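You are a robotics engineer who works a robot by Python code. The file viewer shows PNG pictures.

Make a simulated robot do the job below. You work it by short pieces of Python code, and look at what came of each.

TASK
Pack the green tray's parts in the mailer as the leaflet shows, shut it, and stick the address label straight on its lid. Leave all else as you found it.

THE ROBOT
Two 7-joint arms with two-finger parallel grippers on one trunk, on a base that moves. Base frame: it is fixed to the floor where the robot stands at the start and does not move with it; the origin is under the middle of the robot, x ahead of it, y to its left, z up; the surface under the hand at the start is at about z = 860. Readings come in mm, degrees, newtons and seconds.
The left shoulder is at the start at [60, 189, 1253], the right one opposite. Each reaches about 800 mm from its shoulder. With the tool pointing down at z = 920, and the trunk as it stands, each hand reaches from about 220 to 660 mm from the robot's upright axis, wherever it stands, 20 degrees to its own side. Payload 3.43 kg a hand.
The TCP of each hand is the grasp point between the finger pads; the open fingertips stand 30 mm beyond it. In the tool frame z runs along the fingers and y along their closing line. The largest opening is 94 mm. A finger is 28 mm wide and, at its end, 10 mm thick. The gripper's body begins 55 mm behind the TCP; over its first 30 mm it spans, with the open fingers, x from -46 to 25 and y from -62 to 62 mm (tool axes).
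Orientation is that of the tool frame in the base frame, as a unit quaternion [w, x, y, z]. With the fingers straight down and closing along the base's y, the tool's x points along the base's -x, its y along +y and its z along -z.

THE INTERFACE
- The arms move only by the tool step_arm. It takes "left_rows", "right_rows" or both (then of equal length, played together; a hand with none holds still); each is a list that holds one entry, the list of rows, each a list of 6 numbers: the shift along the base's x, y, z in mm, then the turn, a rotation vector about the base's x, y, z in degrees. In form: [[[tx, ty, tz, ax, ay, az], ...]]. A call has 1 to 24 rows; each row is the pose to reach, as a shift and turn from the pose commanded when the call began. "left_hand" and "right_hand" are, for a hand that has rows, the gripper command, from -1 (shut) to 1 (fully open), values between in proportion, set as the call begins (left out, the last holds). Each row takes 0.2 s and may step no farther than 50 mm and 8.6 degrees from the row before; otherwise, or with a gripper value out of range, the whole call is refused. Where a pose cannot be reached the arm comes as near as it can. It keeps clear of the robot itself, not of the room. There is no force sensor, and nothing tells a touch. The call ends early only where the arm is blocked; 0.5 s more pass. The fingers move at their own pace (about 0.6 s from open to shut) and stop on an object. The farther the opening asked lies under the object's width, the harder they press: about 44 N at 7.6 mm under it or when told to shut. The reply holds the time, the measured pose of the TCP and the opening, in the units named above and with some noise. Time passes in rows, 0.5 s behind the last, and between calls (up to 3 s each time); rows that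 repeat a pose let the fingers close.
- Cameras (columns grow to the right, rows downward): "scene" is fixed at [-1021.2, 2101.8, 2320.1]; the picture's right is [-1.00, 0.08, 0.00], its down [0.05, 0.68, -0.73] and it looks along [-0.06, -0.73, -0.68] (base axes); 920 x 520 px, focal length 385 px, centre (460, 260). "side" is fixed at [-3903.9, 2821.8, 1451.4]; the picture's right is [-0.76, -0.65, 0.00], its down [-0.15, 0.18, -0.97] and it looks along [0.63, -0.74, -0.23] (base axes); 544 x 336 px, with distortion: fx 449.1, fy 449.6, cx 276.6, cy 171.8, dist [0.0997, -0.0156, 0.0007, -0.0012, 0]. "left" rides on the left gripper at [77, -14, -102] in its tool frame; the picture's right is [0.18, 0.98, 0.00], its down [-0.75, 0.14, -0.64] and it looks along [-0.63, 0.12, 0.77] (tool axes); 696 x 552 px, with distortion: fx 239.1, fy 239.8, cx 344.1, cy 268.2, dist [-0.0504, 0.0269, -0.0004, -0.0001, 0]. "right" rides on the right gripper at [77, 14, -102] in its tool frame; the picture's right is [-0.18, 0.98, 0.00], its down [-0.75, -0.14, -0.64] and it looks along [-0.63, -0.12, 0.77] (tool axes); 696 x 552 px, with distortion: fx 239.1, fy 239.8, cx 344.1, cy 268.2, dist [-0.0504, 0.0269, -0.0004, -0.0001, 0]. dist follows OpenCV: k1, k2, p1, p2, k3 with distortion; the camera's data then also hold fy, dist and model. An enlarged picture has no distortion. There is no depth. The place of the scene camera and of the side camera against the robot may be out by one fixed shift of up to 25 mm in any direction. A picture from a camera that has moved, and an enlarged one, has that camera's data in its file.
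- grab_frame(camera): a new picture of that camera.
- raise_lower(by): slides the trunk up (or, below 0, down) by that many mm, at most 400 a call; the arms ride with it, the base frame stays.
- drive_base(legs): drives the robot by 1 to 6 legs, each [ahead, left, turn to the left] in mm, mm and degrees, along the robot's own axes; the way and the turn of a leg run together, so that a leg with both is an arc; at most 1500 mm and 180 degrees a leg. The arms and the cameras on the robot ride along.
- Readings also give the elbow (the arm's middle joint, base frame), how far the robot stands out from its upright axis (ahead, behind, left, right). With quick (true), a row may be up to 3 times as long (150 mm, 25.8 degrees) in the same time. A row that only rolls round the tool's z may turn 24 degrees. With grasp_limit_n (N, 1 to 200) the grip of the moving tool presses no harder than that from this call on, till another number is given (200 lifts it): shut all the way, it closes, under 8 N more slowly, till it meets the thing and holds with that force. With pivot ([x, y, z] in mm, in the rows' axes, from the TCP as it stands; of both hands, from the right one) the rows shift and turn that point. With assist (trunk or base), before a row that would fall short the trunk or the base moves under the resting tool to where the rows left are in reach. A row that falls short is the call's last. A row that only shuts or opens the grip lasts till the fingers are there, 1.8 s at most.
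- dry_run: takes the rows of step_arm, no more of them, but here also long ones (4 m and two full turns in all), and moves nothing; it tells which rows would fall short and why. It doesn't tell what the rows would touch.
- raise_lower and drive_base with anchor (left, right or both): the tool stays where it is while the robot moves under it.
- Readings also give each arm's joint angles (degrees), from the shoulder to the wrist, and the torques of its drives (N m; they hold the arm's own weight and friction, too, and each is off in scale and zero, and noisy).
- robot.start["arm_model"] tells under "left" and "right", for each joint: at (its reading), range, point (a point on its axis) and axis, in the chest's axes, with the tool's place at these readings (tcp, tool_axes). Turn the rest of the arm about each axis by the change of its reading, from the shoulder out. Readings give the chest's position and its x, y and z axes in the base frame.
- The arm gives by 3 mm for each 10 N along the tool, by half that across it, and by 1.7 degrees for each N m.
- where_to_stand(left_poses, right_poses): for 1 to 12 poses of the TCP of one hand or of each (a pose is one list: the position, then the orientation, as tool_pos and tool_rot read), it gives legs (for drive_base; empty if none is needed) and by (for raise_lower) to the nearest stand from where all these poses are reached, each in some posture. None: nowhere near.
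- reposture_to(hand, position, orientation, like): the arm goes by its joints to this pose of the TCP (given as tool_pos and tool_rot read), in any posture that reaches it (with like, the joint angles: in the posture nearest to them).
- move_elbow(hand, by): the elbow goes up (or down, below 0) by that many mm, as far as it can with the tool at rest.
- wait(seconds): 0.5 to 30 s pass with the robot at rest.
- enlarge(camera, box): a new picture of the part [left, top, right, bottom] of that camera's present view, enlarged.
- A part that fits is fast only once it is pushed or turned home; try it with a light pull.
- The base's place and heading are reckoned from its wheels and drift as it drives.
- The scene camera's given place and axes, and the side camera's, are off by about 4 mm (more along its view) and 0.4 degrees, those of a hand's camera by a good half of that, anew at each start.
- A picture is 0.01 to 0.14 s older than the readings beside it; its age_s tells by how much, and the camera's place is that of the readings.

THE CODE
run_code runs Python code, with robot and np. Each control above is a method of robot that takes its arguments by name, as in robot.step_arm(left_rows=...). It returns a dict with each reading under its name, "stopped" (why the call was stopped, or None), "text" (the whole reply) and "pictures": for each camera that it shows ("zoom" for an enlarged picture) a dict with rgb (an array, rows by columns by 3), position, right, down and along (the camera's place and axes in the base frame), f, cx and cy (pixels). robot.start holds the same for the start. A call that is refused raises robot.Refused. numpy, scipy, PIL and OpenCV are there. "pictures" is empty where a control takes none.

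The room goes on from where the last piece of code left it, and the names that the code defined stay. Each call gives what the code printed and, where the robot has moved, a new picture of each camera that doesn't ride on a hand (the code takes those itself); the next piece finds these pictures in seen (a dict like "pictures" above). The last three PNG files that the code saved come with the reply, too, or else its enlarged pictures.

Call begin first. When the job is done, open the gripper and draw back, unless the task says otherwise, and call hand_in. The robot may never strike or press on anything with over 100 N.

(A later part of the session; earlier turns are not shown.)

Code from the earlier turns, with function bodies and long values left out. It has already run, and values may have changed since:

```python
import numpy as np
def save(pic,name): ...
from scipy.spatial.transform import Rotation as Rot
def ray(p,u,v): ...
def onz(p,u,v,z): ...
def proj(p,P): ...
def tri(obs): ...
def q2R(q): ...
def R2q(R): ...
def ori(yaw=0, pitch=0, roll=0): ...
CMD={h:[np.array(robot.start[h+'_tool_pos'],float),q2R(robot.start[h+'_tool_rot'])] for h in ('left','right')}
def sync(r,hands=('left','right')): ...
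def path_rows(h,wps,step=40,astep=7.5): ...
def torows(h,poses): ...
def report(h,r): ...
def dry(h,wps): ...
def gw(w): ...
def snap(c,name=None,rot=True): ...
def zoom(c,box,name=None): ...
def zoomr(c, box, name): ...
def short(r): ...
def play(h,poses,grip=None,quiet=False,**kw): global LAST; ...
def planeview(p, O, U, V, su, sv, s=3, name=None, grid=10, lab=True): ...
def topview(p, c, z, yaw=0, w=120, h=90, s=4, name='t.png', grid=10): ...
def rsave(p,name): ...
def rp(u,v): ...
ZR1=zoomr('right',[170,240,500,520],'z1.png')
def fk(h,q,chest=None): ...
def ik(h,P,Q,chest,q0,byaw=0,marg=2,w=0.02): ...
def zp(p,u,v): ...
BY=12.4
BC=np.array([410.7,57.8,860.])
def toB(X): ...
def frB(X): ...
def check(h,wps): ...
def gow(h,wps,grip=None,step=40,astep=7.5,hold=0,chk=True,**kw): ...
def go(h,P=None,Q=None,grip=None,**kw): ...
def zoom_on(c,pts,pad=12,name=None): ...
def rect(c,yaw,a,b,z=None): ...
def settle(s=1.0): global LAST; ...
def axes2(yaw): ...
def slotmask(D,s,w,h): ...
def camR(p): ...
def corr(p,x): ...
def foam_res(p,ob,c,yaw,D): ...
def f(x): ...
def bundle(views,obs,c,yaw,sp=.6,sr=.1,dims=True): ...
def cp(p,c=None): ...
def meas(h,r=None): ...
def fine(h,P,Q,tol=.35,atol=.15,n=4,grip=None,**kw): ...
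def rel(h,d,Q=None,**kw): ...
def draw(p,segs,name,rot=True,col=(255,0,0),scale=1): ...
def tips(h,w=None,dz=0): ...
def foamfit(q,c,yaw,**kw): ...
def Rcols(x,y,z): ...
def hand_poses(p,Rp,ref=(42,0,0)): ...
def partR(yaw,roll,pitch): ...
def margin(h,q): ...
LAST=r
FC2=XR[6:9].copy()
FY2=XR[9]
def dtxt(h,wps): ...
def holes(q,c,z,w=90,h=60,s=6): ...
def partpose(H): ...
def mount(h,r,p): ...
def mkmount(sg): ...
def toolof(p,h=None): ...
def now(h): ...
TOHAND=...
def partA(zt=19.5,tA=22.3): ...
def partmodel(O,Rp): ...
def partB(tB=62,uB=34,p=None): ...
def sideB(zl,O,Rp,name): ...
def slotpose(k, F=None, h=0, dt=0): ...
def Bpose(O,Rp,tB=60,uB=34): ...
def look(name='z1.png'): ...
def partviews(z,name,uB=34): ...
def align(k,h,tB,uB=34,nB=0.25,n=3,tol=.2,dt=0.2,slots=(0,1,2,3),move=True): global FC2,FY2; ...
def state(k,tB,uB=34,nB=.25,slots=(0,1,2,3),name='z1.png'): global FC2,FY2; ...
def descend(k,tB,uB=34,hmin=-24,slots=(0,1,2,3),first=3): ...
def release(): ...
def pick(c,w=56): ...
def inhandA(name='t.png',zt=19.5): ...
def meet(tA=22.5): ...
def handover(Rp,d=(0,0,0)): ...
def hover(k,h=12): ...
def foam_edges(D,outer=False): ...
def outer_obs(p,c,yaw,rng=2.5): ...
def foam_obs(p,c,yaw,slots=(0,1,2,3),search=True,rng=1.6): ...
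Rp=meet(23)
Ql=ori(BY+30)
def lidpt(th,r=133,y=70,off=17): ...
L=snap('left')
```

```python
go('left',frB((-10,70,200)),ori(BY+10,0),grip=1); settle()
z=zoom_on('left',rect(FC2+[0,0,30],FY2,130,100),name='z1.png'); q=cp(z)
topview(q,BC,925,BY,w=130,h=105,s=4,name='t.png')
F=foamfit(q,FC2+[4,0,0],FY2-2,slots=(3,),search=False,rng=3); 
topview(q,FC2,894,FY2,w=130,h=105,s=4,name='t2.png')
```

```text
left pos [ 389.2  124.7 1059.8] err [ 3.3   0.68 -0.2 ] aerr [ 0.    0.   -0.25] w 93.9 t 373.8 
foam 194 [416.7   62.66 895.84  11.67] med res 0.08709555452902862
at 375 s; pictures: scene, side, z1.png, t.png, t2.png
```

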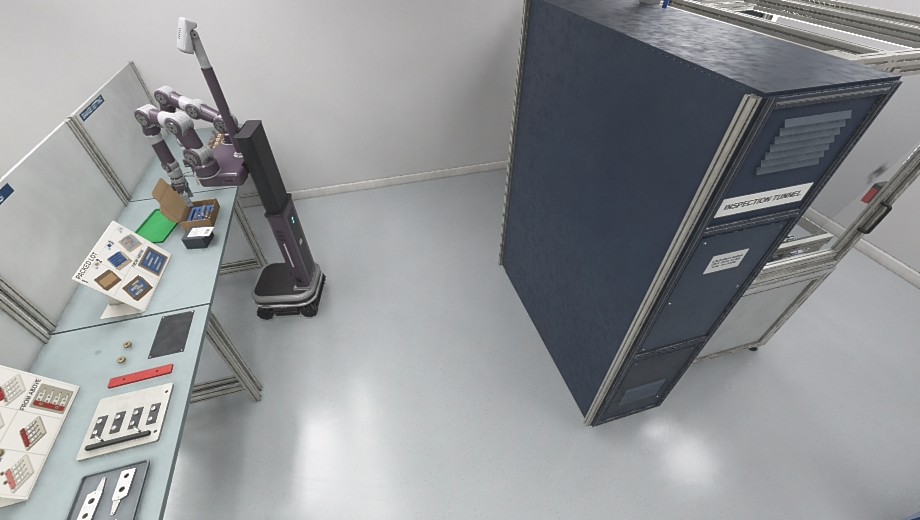

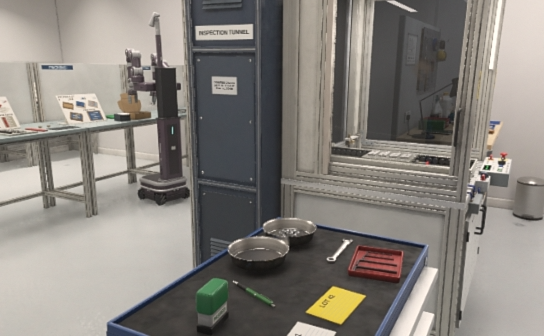

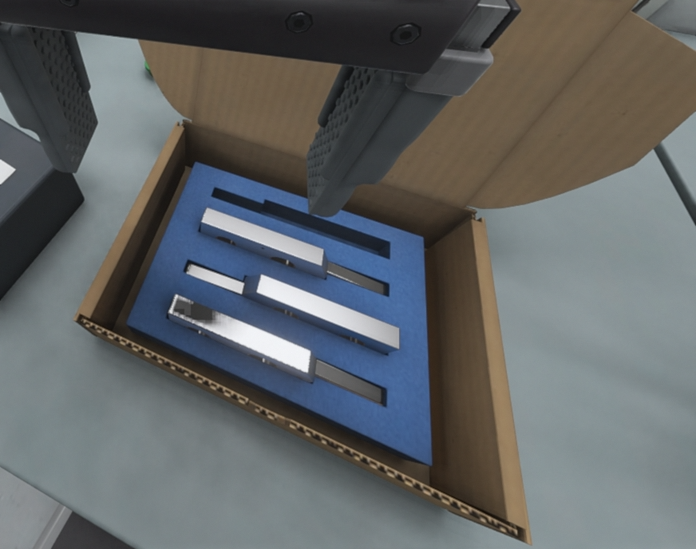

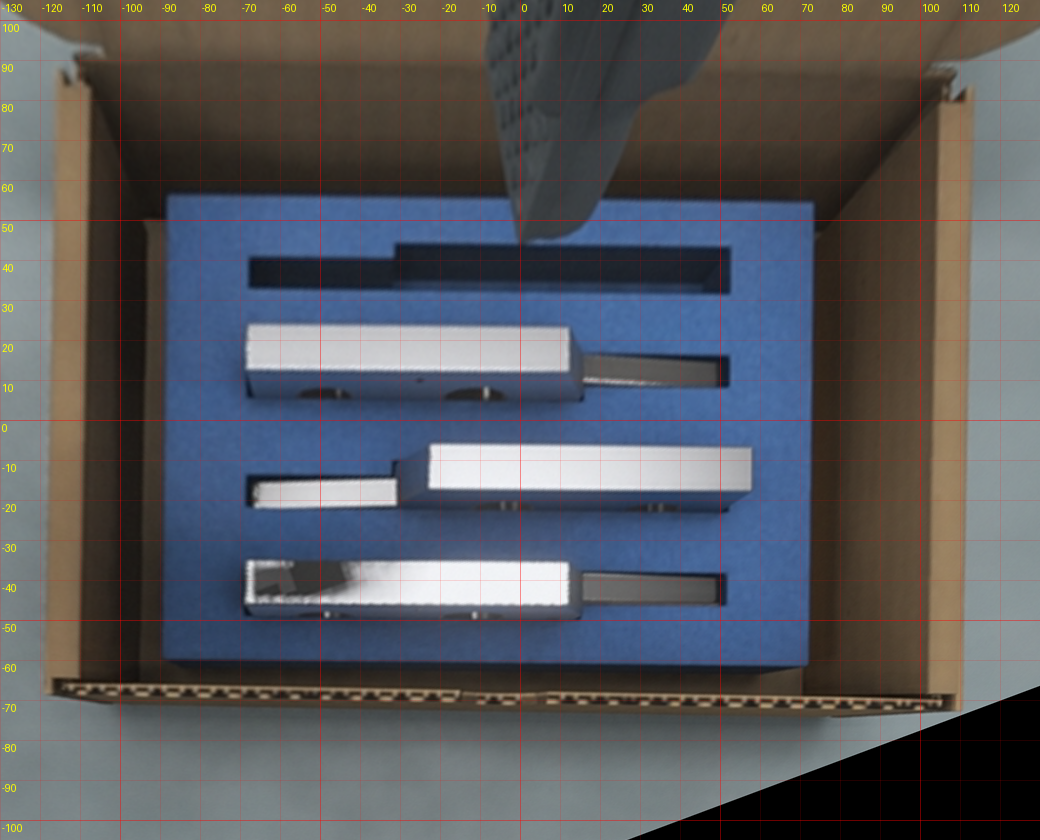

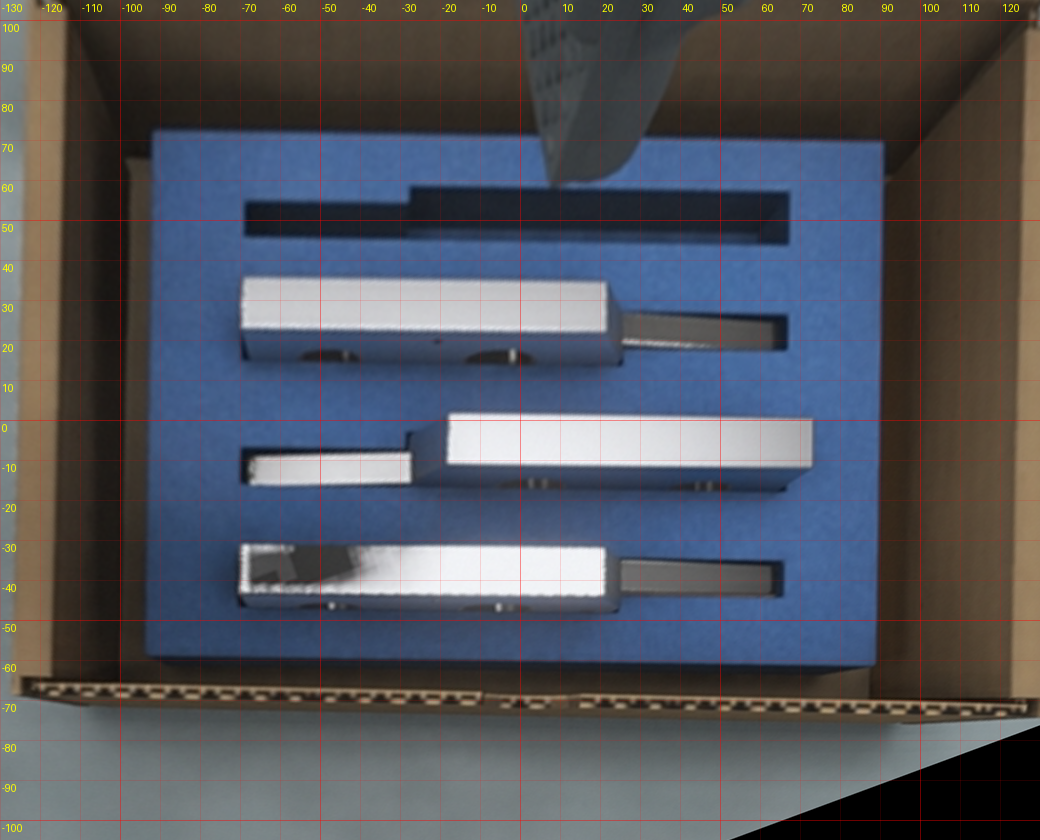

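```python
FC2=np.r_[F[:2],893.5]+[0,-1,0]; FY2=F[3]
BC_old=BC.copy(); BY_old=BY
BC=frB((6.8,4,0)); BY=11.55; print(BC)
def onplaneB(p,u,v,ax,val):
    o,d=ray(p,u,v); o=toB(o); d=Rot.from_euler('z',-BY,degrees=True).apply(d); return o+d*(val-o[ax])/d[ax]
X=onplaneB(*zp(q,633,12),1,-102.5); H=onplaneB(*zp(q,474,208),1,-104); print(X,H,np.degrees(np.arctan2(X[0]-H[0],X[2]-H[2])), toB(FC2))
```

```text
[416.48  63.17 860.  ]
[ 115.61 -102.5   204.13] [  75.88 -104.     75.62] 17.18102905962594 [-0.09 -1.52 33.5 ]
at 375 s; pictures: none, as the robot has not moved
```

```python
gow('left',[(frB((-20,200,215)),ori(60)),((400,340,1100),ori(85))])
gow('right',[(frB((-10,-180,180)),ori(BY+50)),(frB((-25,-60,170)),ori(BY))],step=30,astep=6)
hover(3)
```

```text
left pos [ 402.8  340.1 1098.8] err [ 2.8  0.1 -1.2] aerr [-0.31  0.34  0.13] w 93.9 t 377.3 
right pos [ 405.2   -0.5 1030.4] err [1.2  0.12 0.4 ] aerr [0.18 0.48 0.27] w 11.3 t 381.4 
right pos [464.6  64.4 997.9] err [ 1.55  0.32 -0.2 ] aerr [-0.09  0.07  0.19] w 11.3 t 386.6 
right pos [463.4  64.  960.6] err [ 0.35 -0.08  0.5 ] aerr [-0.09  0.07  0.19] w 11.3 t 388.0 
foam 138 [418.35  62.47 893.03  11.9 ] med res 0.04472979183029224
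at 389 s; pictures: scene, side, z1.png, t.png
```

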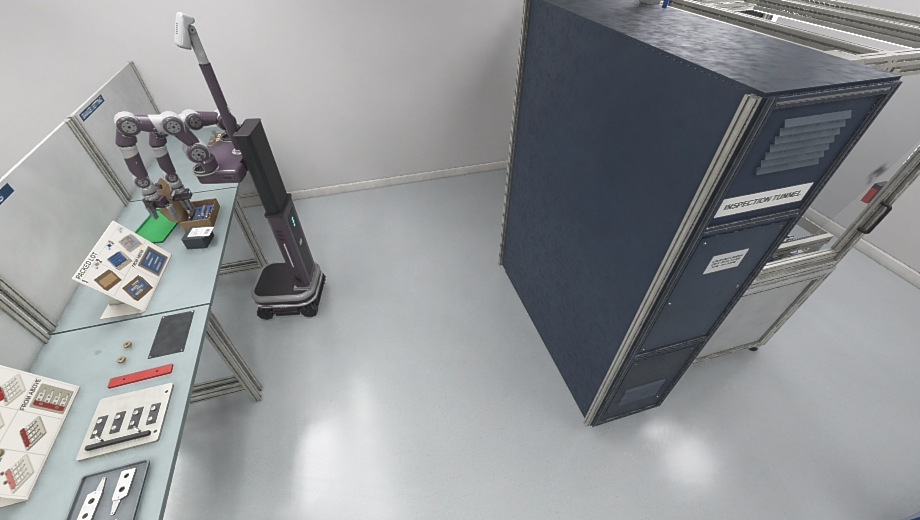

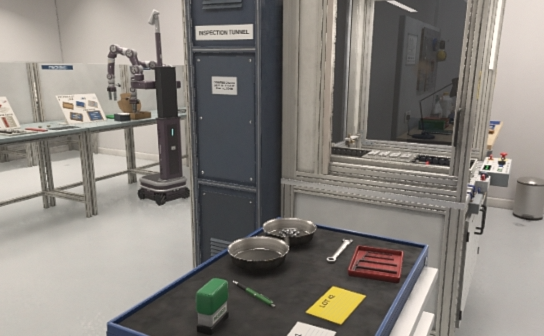

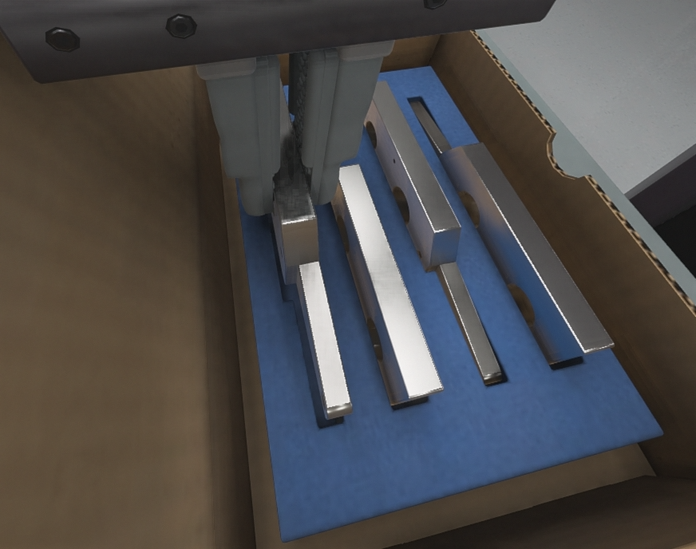

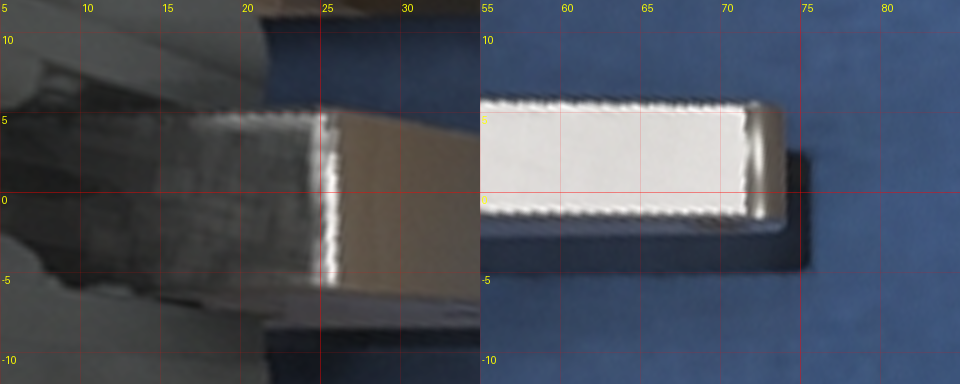

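```python
z=look(); q=cp(z); foamfit(q,FC2,FY2,search=False,rng=2.5,slots=(3,)); foamfit(q,FC2,FY2,search=False,rng=2.5,slots=())
z=align(3,4,59.9,34.5,nB=0.3,slots=(),tol=.3)
e=descend(3,59.9,34.5,slots=())
```

```text
foam 118 [418.37  62.46 893.03  11.91] med res 0.04037307815919888
foam 106 [418.36  62.46 893.02  11.91] med res 0.037057553623789374
foam 106 [418.35  62.46 893.03  11.91] med res 0.034545656985635276
  err t,u,n [ 0.95 -8.21  0.3 ] ang [-0.03  0.21  0.24]
foam 101 [418.84  61.72 892.97  12.03] med res 0.024408120377813702
  err t,u,n [ 0.82 -0.2  -0.44] ang [ 0.05  0.22 -0.24]
foam 104 [418.13  60.34 892.62  11.91] med res 0.026535806156992692
  err t,u,n [-0.44  0.09  0.38] ang [-0.1  -0.28 -0.22]
foam 105 [418.49  62.15 892.67  12.01] med res 0.0265915107515724
  err t,u,n [-0.14  0.29 -0.22] ang [0.19 0.09 0.31]
  part t,h,n [0.35 3.7  0.17] foam [418.5   62.14 892.68  12.  ] 105 tq [-0.77, -14.8, -7.34, -1.14, 0.07, 0.04]
  part t,h,n [-0.55  1.52 -0.35] foam [418.75  61.35 893.67  11.95] 102 tq [-0.78, -15.14, -7.2, -1.08, 0.07, 0.02]
  part t,h,n [-0.63 -1.5  -0.12] foam [418.24  61.92 893.2   12.01] 101 tq [-0.59, -15.1, -7.31, -1.29, 0.07, 0.05]
  part t,h,n [ 0.47 -4.59  0.13] foam [418.32  62.07 893.85  11.98] 99 tq [-0.6, -15.21, -7.25, -0.93, 0.04, 0.02]
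  part t,h,n [ 0.48 -7.41  0.57] foam [417.61  62.67 893.33  11.96] 98 tq [-0.66, -15.18, -6.94, -1.11, 0.07, 0.01]
  part t,h,n [ -0.2  -11.52  -0.35] foam [418.35  61.49 893.98  12.04] 77 tq [-0.74, -15.35, -7.19, -1.11, 0.11, -0.03]
  part t,h,n [ -0.4  -13.95   0.42] foam [418.36  62.64 892.75  12.04] 79 tq [-0.67, -15.36, -7.14, -0.81, 0.0, -0.01]
  part t,h,n [ -0.19 -16.9    0.15] foam [417.68  61.48 893.88  12.13] 72 tq [-0.51, -15.24, -7.14, -1.03, 0.05, 0.04]
  part t,h,n [ -0.16 -18.07   0.02] foam [418.03  61.7  892.75  11.97] 69 tq [-0.68, -15.36, -7.25, -0.99, 0.09, 0.03]
  part t,h,n [  0.76 -19.3    0.09] foam [417.4   59.93 893.08  11.87] 69 tq [-0.51, -15.34, -7.48, -1.18, -0.04, 0.03]
  part t,h,n [  0.74 -19.7    0.01] foam [418.33  60.96 892.95  12.01] 72 tq [-0.93, -14.46, -6.75, -0.95, 0.1, 0.02]
  part t,h,n [  0.7  -20.1   -0.06] foam [418.1   61.56 892.86  12.03] 72 tq [-0.15, -12.86, -5.79, -0.36, 0.06, 0.26]
stop [ 0.62  1.94  1.55  0.78 -0.01  0.22 -0.07]
at 402 s; pictures: scene, side, z1.png
```

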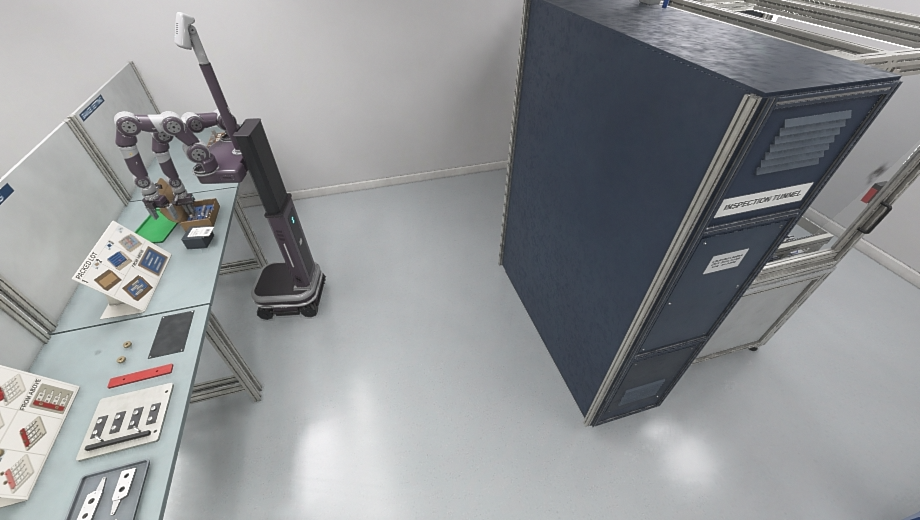

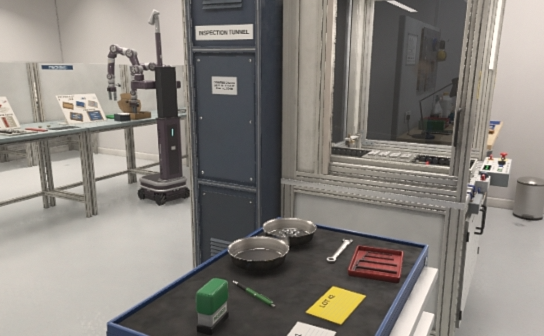

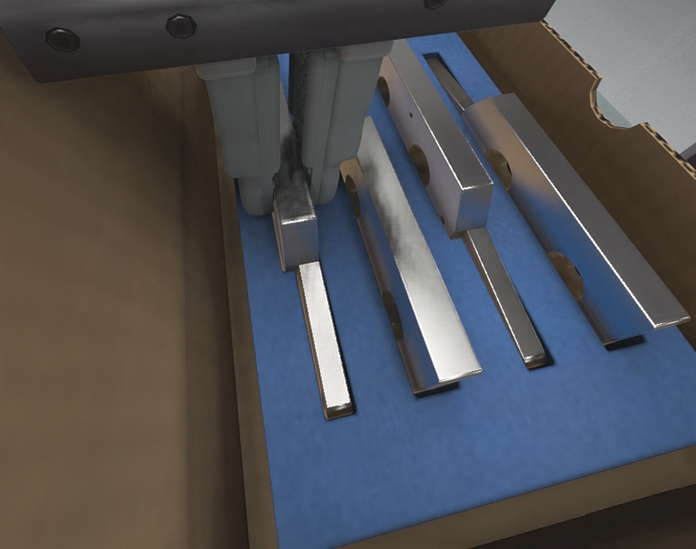

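```python
z=release()
gow('right',[(frB((-15,0,150)),ori(BY-90)),(frB((-20,0,170)),ori(BY))]); rel('right',[0,0,0],grip=1,hold=2); settle()
z=zoom_on('right',rect(FC2+[0,0,30],FY2,130,100),name='z1.png'); q=cp(z)
topview(q,BC,925,BY,w=130,h=105,s=4,name='t.png')
go('right',frB((10,0,250)),ori(BY,30)); settle(); RL=snap('right'); RL['cam']='right'; rsave(RL,'r.png')
```

```text
right pos [463.8  65.1 926. ] err [ 1.4  -0.62  0.41] aerr [ 0.23 -0.2   0.11] w 17.5 t 403.5 
right pos [ 463.1   65.4 1005.1] err [ 0.7  -0.32  0.51] aerr [ 0.23 -0.2   0.11] w 17.5 t 406.0 
right pos [ 397.8   58.7 1029.9] err [ 0.91 -0.46 -0.1 ] aerr [-0.24  0.09  0.16] w 17.5 t 409.7 
right pos [ 398.    59.1 1029.4] err [ 1.11 -0.06 -0.6 ] aerr [-0.47  0.07  0.16] w 93.5 t 410.8 
right pos [ 427.8   64.7 1110. ] err [ 1.52 -0.47  0.  ] aerr [-0.08 -0.32 -0.05] w 93.5 t 413.5
at 415 s; pictures: scene, side, z1.png, t.png, r.png
```

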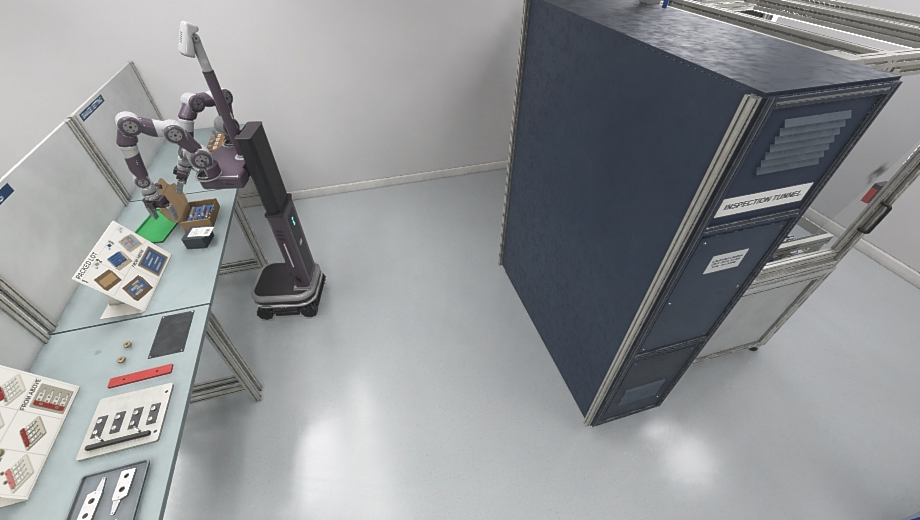

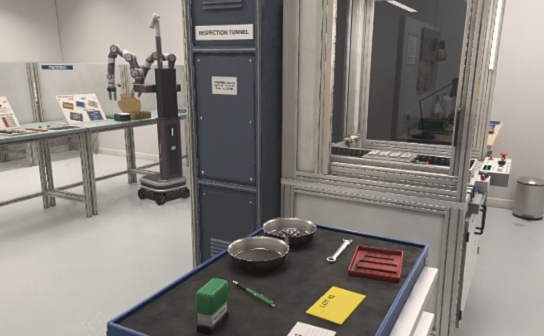

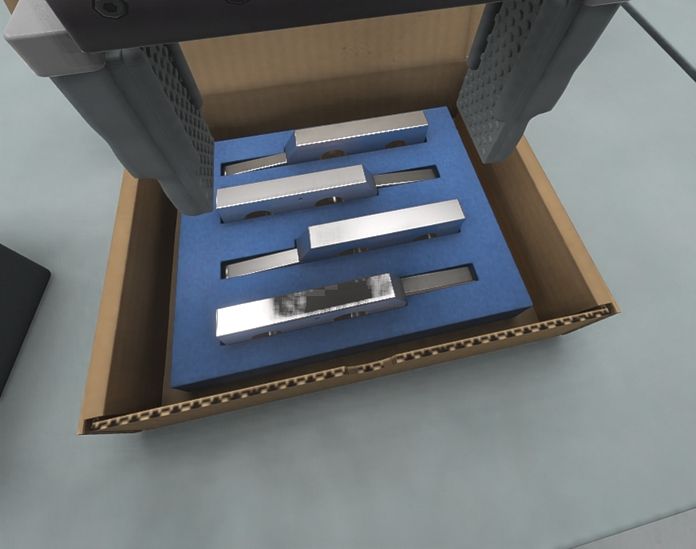

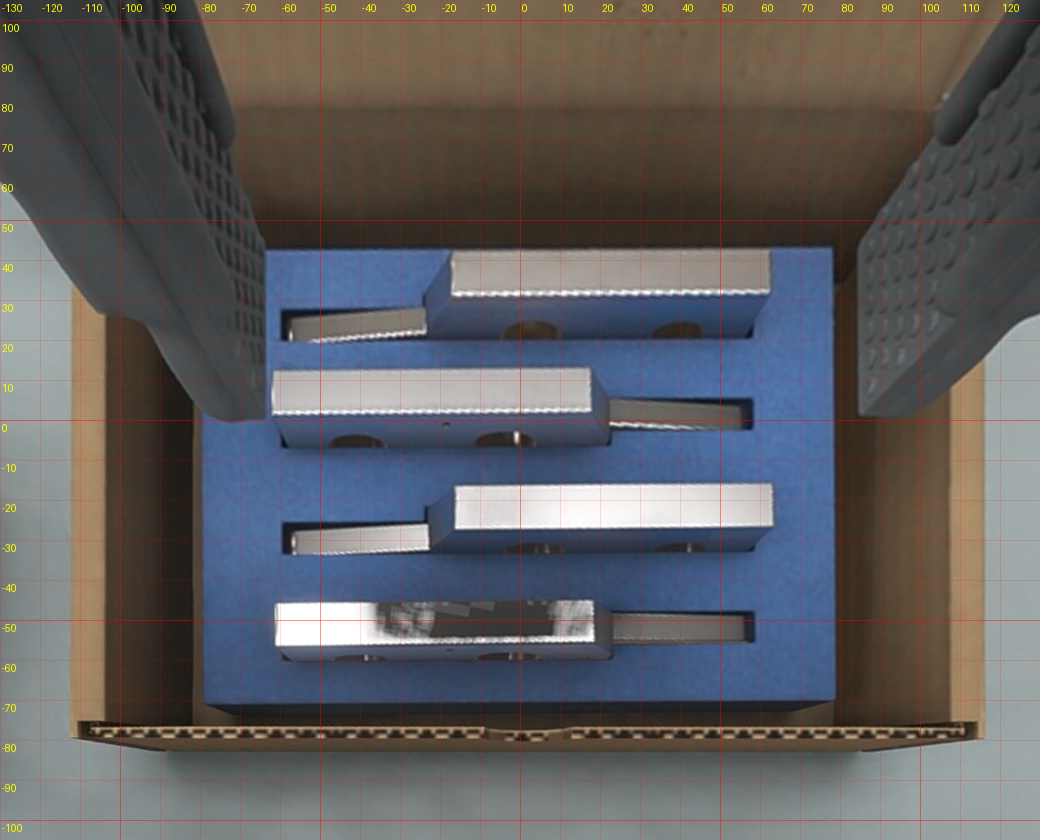

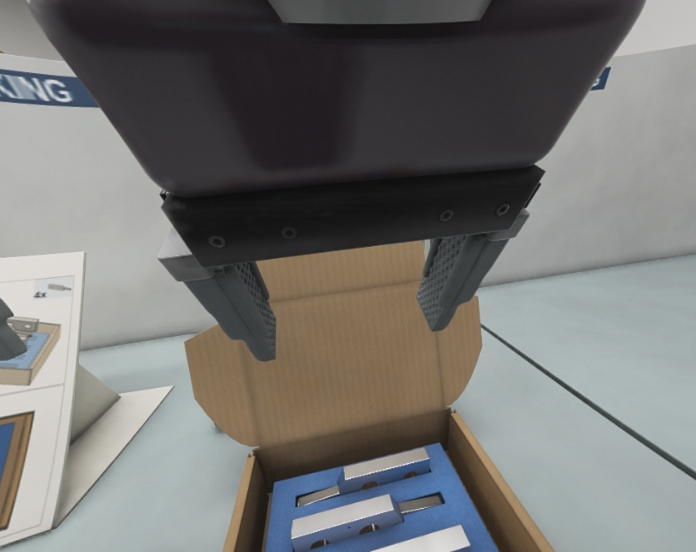

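```python
Uo,Vo=axes2(BY_old)
planeview(cp(ZR1,'right'),BC_old+Vo*75.5+[0,0,65]-Uo*2,Uo,[0,0,1],(-180,180),(-70,220),3.2,'t.png')
U,V=axes2(BY); th=np.radians(19)
zz=zoomr('right',[170,230,500,480],'z1.png'); zz['cam']='right'
planeview(cp(zz),BC+V*78+[0,0,65],U,V*np.sin(th)+np.array([0,0,np.cos(th)]),(-180,180),(-30,220),3.2,'t2.png')
print(LAST['chest position'])
```

```text
[116.7, 2.4, 1340.1]
at 415 s; pictures: t.png, z1.png, t2.png
```

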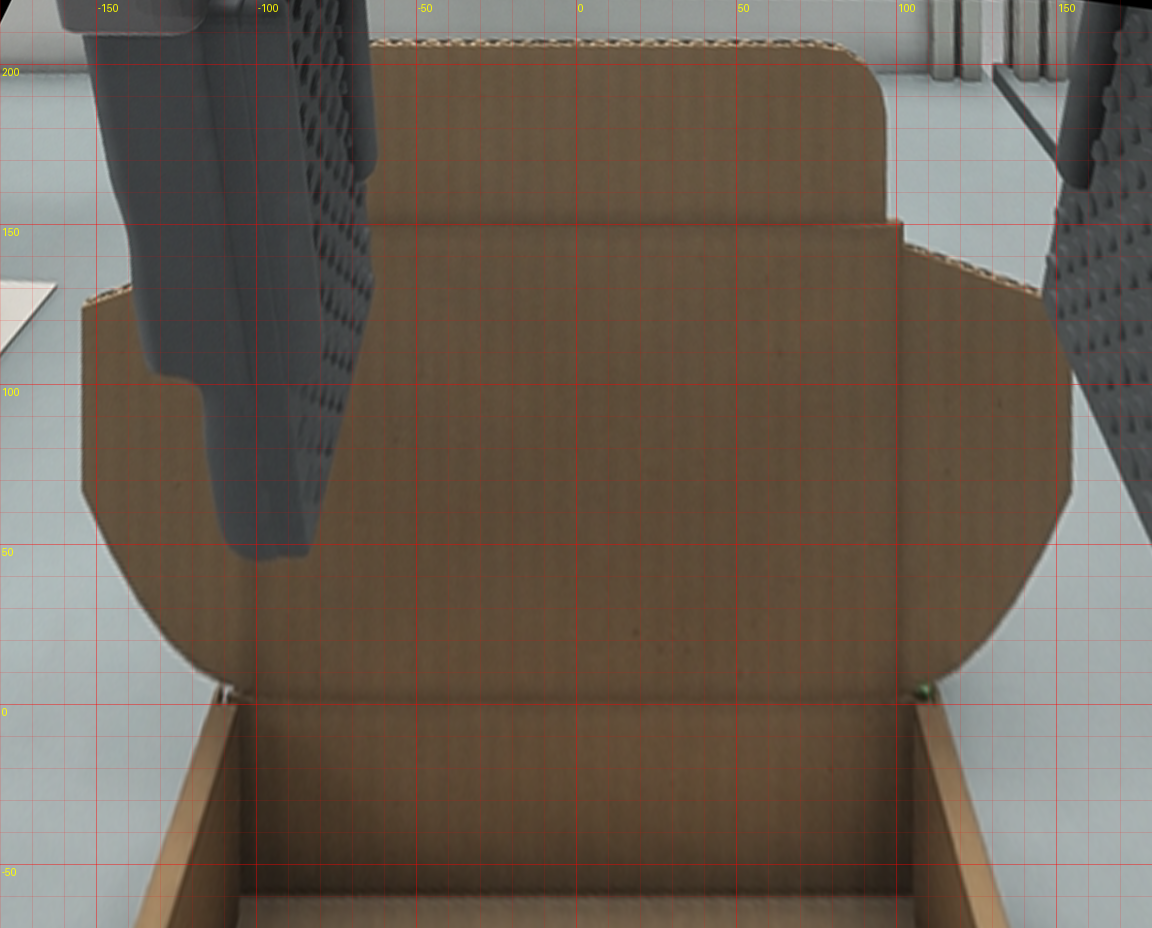

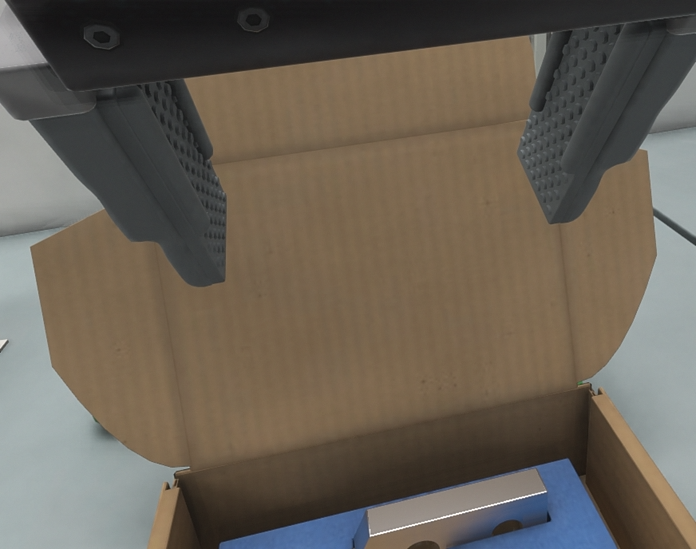

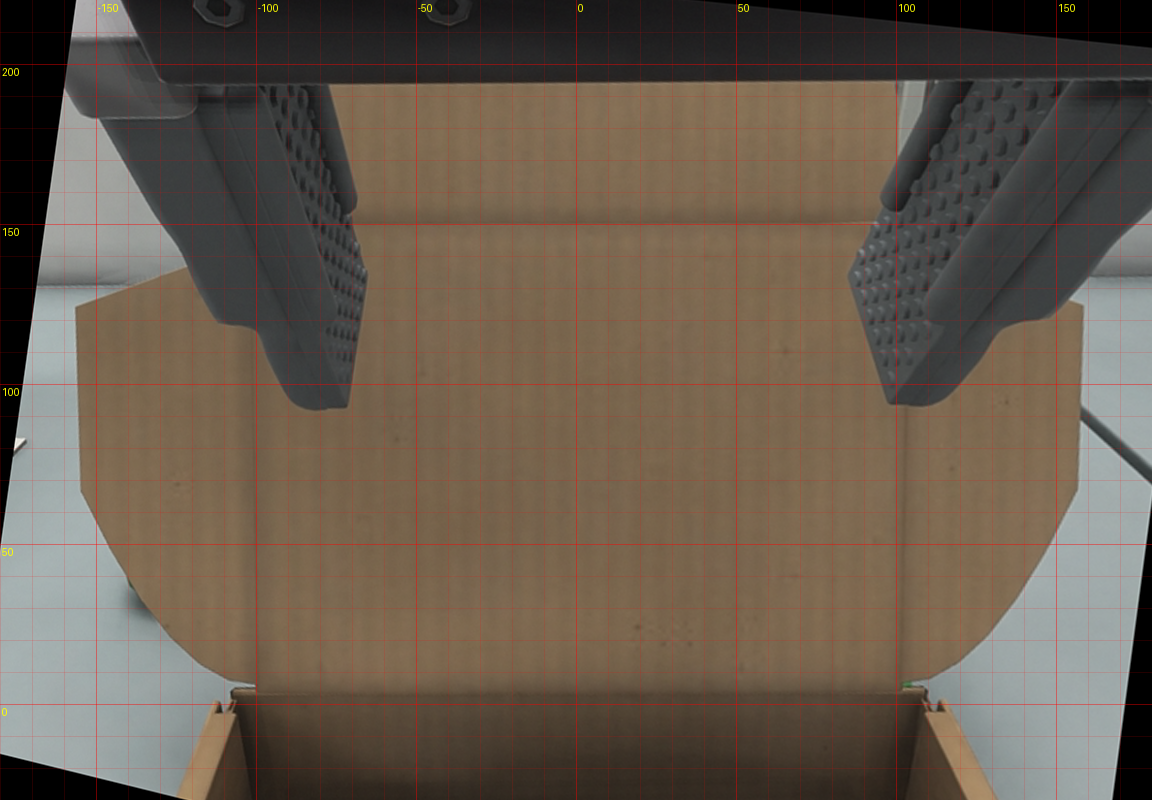

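```python
BC=frB((-1,-1.5,0)); BY=11.65
def dB(v): return Rot.from_euler('z',BY,degrees=True).apply(np.array(v,float))
HX,HZ=79.5,66.
def lidframe(lam):
    a=np.radians(lam); return frB((HX,0,HZ)),dB((np.sin(a),0,np.cos(a))),dB((-np.cos(a),0,np.sin(a))),dB((0,1,0))
def dustpose(sg,al,lam,gam=24,wt=27,st=112,back=0):
    H,s,w,y=lidframe(lam); a=np.radians(al); g=np.radians(gam)
    f=sg*y*np.cos(a)+w*np.sin(a); z=-(np.cos(g)*s+np.sin(g)*f); x=np.cos(g)*f-np.sin(g)*s
    tip=H+sg*102*y+f*wt+s*st
    return tip-z*(30+back),Rcols(x,np.cross(z,x),z)
np.set_printoptions(precision=0)
for cz in (1340,1400):
  for h,sg in (('left',1),('right',-1)):
    q=np.array([20,30,40,80,30,40,-100.]) if h=='left' else np.array([-10,30,40,80,30,40,-100.])
    for al,bk in [(0,45),(0,0),(30,0),(60,0),(90,0),(110,0),(85,45)]:
        P,Q=dustpose(sg,al,16.5,back=bk); q,e=ik(h,P,Q,(117,0,cz),q); print(cz,h,al,bk,P,q,round(e,1))
np.set_printoptions(precision=2)
```

```text
1340 left 0 45 [ 512.  244. 1099.] [  22.   30.   40.   81.   27.   52. -118.] 0.0
1340 left 0 0 [ 504.  224. 1060.] [  19.   33.   44.   81.   31.   46. -120.] 0.0
1340 left 30 0 [ 487.  215. 1065.] [  18.   21.   49.   94.   45.   29. -105.] 0.0
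1340 left 60 0 [ 476.  198. 1069.] [ 10.  13.  53. 103.  63.  13. -88.] 0.0
1340 left 90 0 [ 475.  178. 1071.] [ -3.  18.  43. 112.  84.  -2. -69.] 0.0
1340 left 110 0 [ 480.  165. 1070.] [-11.  30.  26. 118. 108. -10. -68.] 0.0
1340 left 85 45 [ 468.  182. 1115.] [ -1.  23.  18. 131.  92.   0. -84.] 0.0
1340 right 0 45 [ 576.  -68. 1099.] [  -6.   63.  -12.   96.   28.   53. -112.] 7.8
1340 right 0 0 [ 561.  -53. 1060.] [  -8.   67.  -10.   95.   30.   51. -114.] 0.0
1340 right 30 0 [ 541.  -51. 1065.] [-10.  57.  -7. 111.  43.  31. -98.] 0.0
1340 right 60 0 [ 525.  -40. 1069.] [-17.  51.  -5. 121.  57.  13. -78.] 0.0
1340 right 90 0 [ 516.  -22. 1071.] [ -27.   53.  -10.  124.  159.   -6. -144.] 0.2
1340 right 110 0 [ 516.   -8. 1070.] [ -33.   55.  -10.  120.  144.  -17. -104.] 0.0
1340 right 85 45 [ 512.  -28. 1115.] [ -27.   46.  -12.  130.  162.   -8. -151.] 9.7
1400 left 0 45 [ 512.  244. 1099.] [  22.   39.   43.   76.   29.   47. -121.] 0.0
1400 left 0 0 [ 504.  224. 1060.] [  19.   43.   45.   73.   33.   43. -124.] 0.0
1400 left 30 0 [ 487.  215. 1065.] [  18.   31.   54.   85.   52.   26. -113.] 0.0
1400 left 60 0 [ 476.  198. 1069.] [  10.   17.   68.   87.   75.   12. -101.] 0.0
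1400 left 90 0 [ 475.  178. 1071.] [ -3.  15.  68.  89.  95.  -2. -81.] 0.0
1400 left 110 0 [ 480.  165. 1070.] [-11.  24.  57.  92. 113. -11. -73.] 0.0
1400 left 85 45 [ 468.  182. 1115.] [ -1.  12.  56. 104.  97.   0. -89.] 0.0
1400 right 0 45 [ 576.  -68. 1099.] [  -6.   64.    6.   80.   28.   53. -114.] 0.1
1400 right 0 0 [ 561.  -53. 1060.] [  -8.   68.    8.   79.   32.   48. -116.] 0.0
1400 right 30 0 [ 541.  -51. 1065.] [ -10.   57.   14.   94.   48.   28. -103.] 0.0
1400 right 60 0 [ 525.  -40. 1069.] [-17.  47.  23. 100.  70.  12. -92.] 0.0
1400 right 90 0 [ 516.  -22. 1071.] [-27.  54.   8. 111.  93.  -2. -77.] 0.0
1400 right 110 0 [ 516.   -8. 1070.] [-33.  60.  -0. 110. 127. -12. -88.] 0.0
1400 right 85 45 [ 512.  -28. 1115.] [ -26.   56.  -12.  127.  162.   -1. -152.] 2.1
at 415 s; pictures: none, as the robot has not moved
```

```python
gow('right',[(frB((-10,-60,220)),ori(BY+20,10)),(frB((-40,-230,200)),ori(BY+50,10))])
def trunk(by):
    global LAST
    a={h:now(h)[0] for h in CMD}
    LAST=robot.raise_lower(by=by); settle(.5)
    for h in CMD: P,R=now(h); CMD[h]=[P,R]
    print(LAST['chest position'],LAST['trunk travel left (down, up)'])
trunk(60)
P,Q=dustpose(1,0,16.5,back=48)
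gow('left',[((420,300,1150),ori(20)),((460,270,1140),ori(-40)),(P+[0,0,15],Q),(P,Q)],grip=gw(30),step=30,hold=2); settle()
def lidmodel(lam,aL=0,aR=0,aT=0):
    H,s,w,y=lidframe(lam); M=[[H+y*a+s*b for a,b in [(-102,0),(102,0),(102,150),(-102,150),(-102,0)]]]
    for sg,al in ((1,aL),(-1,aR)):
        a=np.radians(al); f=sg*y*np.cos(a)+w*np.sin(a)
        M.append([H+sg*102*y+f*p+s*q for p,q in [(0,6),(10,8),(18,14),(25,22),(35,35),(44,50),(53,67),(53,124),(0,144)]])
    a=np.radians(aT); f=s*np.cos(a)+w*np.sin(a)
    M.append([H+s*150+y*p+f*q for p,q in [(-97,0),(-97,36),(-91,50),(-77,56),(77,56),(91,50),(97,36),(97,0)]])
    return [np.array(m) for m in M]
def rimmodel(): return [np.array([frB((x,y,65)) for x,y in [(-76,-106),(-76,106),(76,106),(76,-106),(-76,-106)]]),np.array([frB((x,y,65)) for x,y in [(-78.5,-114.5),(-78.5,114.5),(78,114.5),(78,-114.5),(-78.5,-114.5)]])]
def full(c): 
    p=snap(c); p['cam']=c; return p
M=lidmodel(16.5)+rimmodel()
z=zoom_on('left',np.vstack([M[1]]+tips('left')),pad=25); draw(cp(z),M,'z1.png')
draw(cp(full('right')),M,'z2.png')
zoom('scene',[120,140,230,250],'z3.png')
```

```text
right pos [ 423.9 -172.9 1059.3] err [ 0.83 -1.06 -0.7 ] aerr [-0.25 -0.18  0.06] w 93.5 t 417.0 
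[116.3, 0.3, 1395.7] [-971.0, 19.0]
left pos [ 510.5  243.1 1099.3] err [-1.69 -2.38 -2.41] aerr [-0.29  0.27  0.24] w 29.9 t 425.3
at 426 s; pictures: scene, side, z1.png, z2.png, z3.png
```

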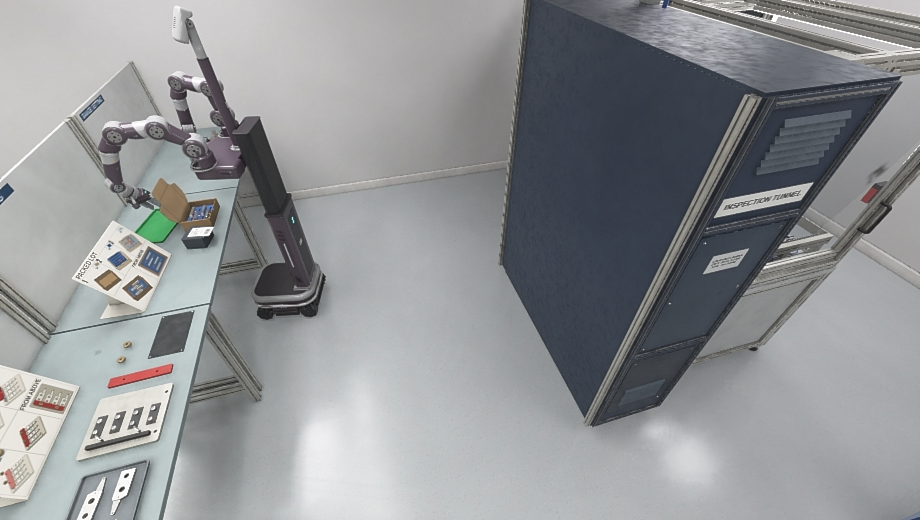

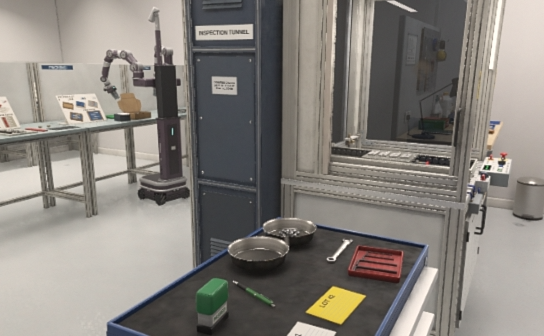

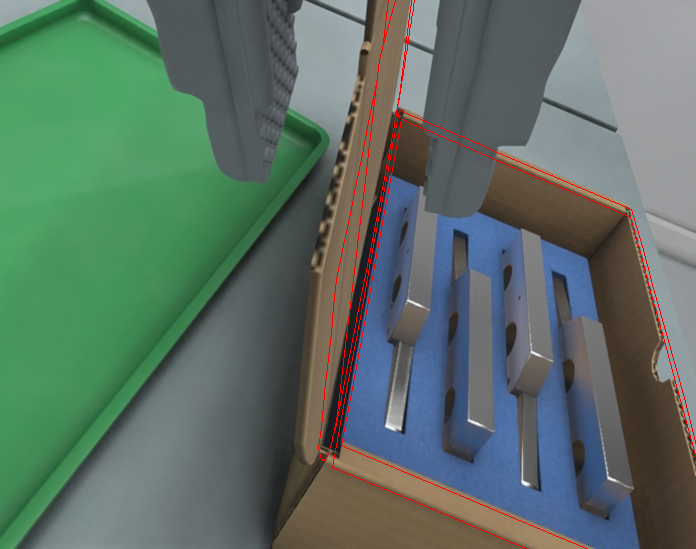

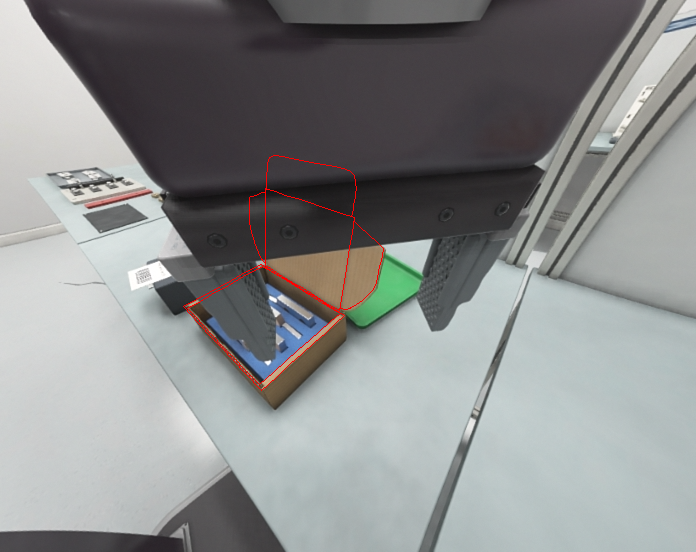

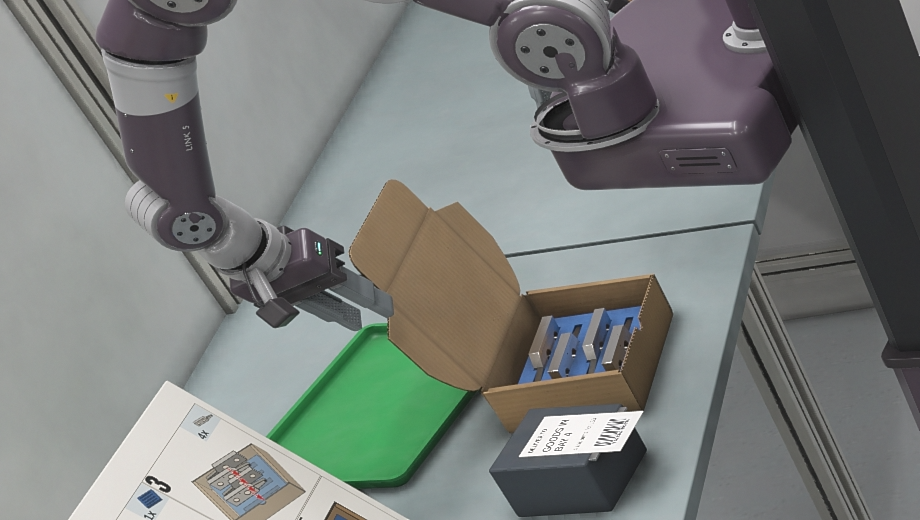

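```python
q=cp(z); 
for uv,y in [((316,270),155),((304,388),155),((365,48),102),((358,100),102)]:
    X=onplaneB(*zp(q,*uv),1,y); print(X, np.hypot(X[0]-HX,X[2]-HZ), (X[0]-HX)*np.cos(np.radians(16.5))-(X[2]-HZ)*np.sin(np.radians(16.5)))
print(now('left')[0]-CMD['left'][0], z['f'])
```

```text
[119.35 155.   184.97] 125.46156045543614 4.419506342866519
[108.98 155.   148.73] 87.82768176402696 4.773710271602507
[126.55 102.   211.09] 152.53229139038262 3.901896780659847
[122.3  102.   195.47] 136.35900674144597 4.264342665946451
[-0.28 -1.47 -1.83] 738.4
at 426 s; pictures: none, as the robot has not moved
```

```python
def resync(h): P,R=now(h); CMD[h]=[P,R]
HX,HZ=83.8,65.
resync('left')
gow('left',[dustpose(1,0,16.5,back=45),dustpose(1,0,16.5)],step=10,hold=2); settle(.5)
M=lidmodel(16.5)+rimmodel()
z=zoom_on('left',np.vstack([M[1]]+tips('left')),pad=25); draw(cp(z),M,'z1.png')
rel('left',[0,0,0],grip=-1,hold=4,grasp_limit_n=25)
z=zoom_on('left',np.vstack([M[1]]+tips('left')),pad=25); draw(cp(z),M,'z2.png')
zoom('scene',[120,140,230,250],'z3.png')
```

```text
left pos [ 506.8  224.6 1057.8] err [-1.34 -0.11 -0.87] aerr [ 0.02 -0.16 -0.38] w 29.9 t 427.9 
left pos [ 506.7  224.8 1057.8] err [-1.44  0.09 -0.87] aerr [ 0.13 -0.22 -0.3 ] w 1.9 t 430.6
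at 431 s; pictures: scene, side, z1.png, z2.png, z3.png
```

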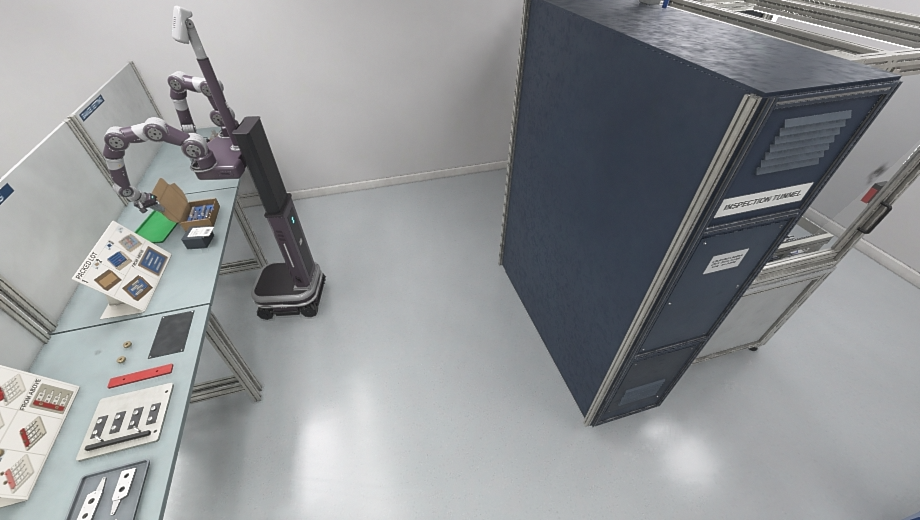

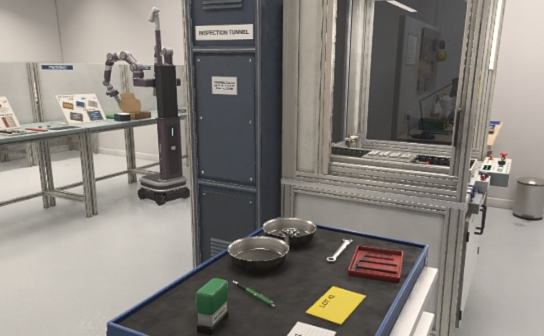

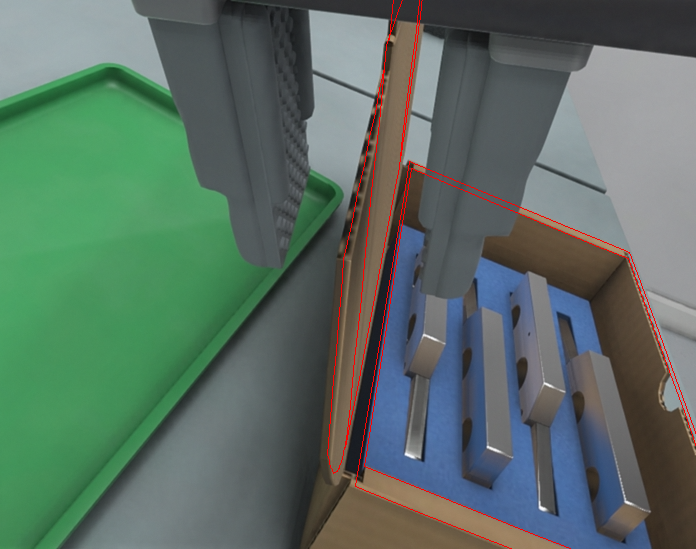

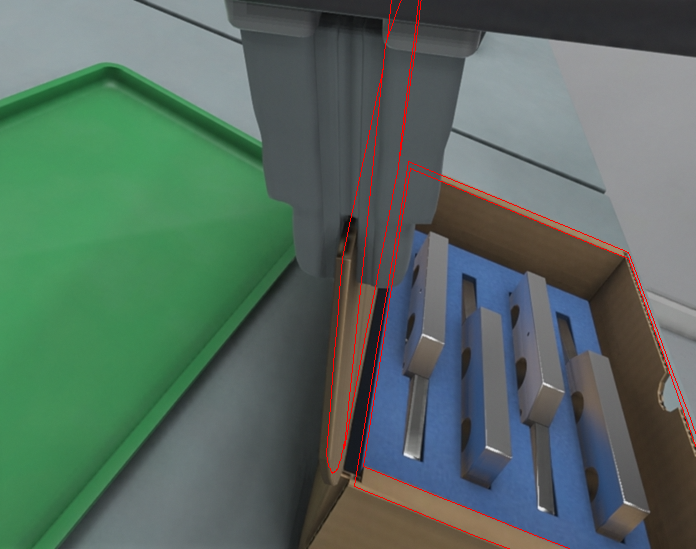

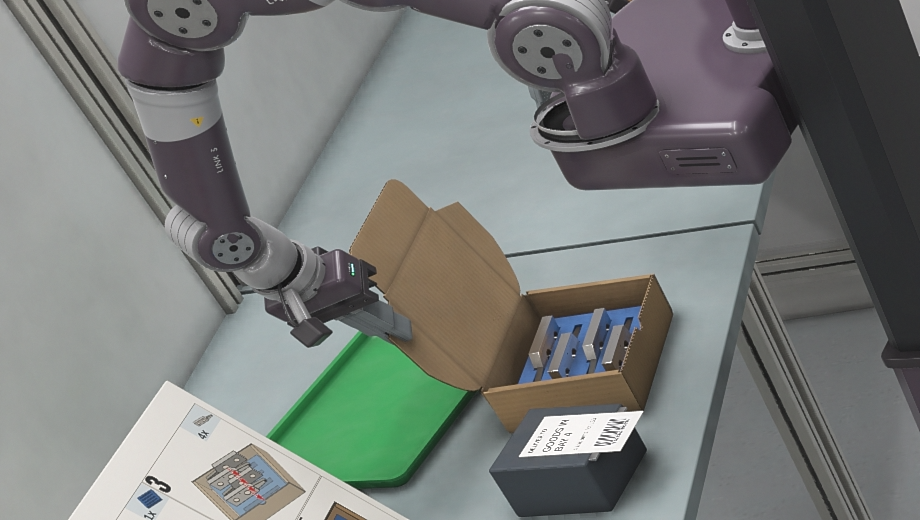

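```python
print(dtxt('left',[dustpose(1,a,16.5) for a in range(15,110,15)]))
gow('left',[dustpose(1,a,16.5) for a in range(5,56,5)],hold=2,chk=False); settle(.5)
M=lidmodel(16.5,55)+rimmodel()
draw(cp(full('left')),M,'z1.png',scale=2)
zoom('scene',[120,140,230,250],'z3.png'); print(LAST['left_joint torques'])
```

```text
every row is in reach
left pos [ 480.1  201.7 1068. ] err [-1.26 -0.42  0.21] aerr [-0.08 -0.06 -0.34] w 1.9 t 433.3 
[-0.16, -10.75, -5.85, -1.32, 0.02, 0.35, 0.01]
at 434 s; pictures: scene, side, z1.png, z3.png
```

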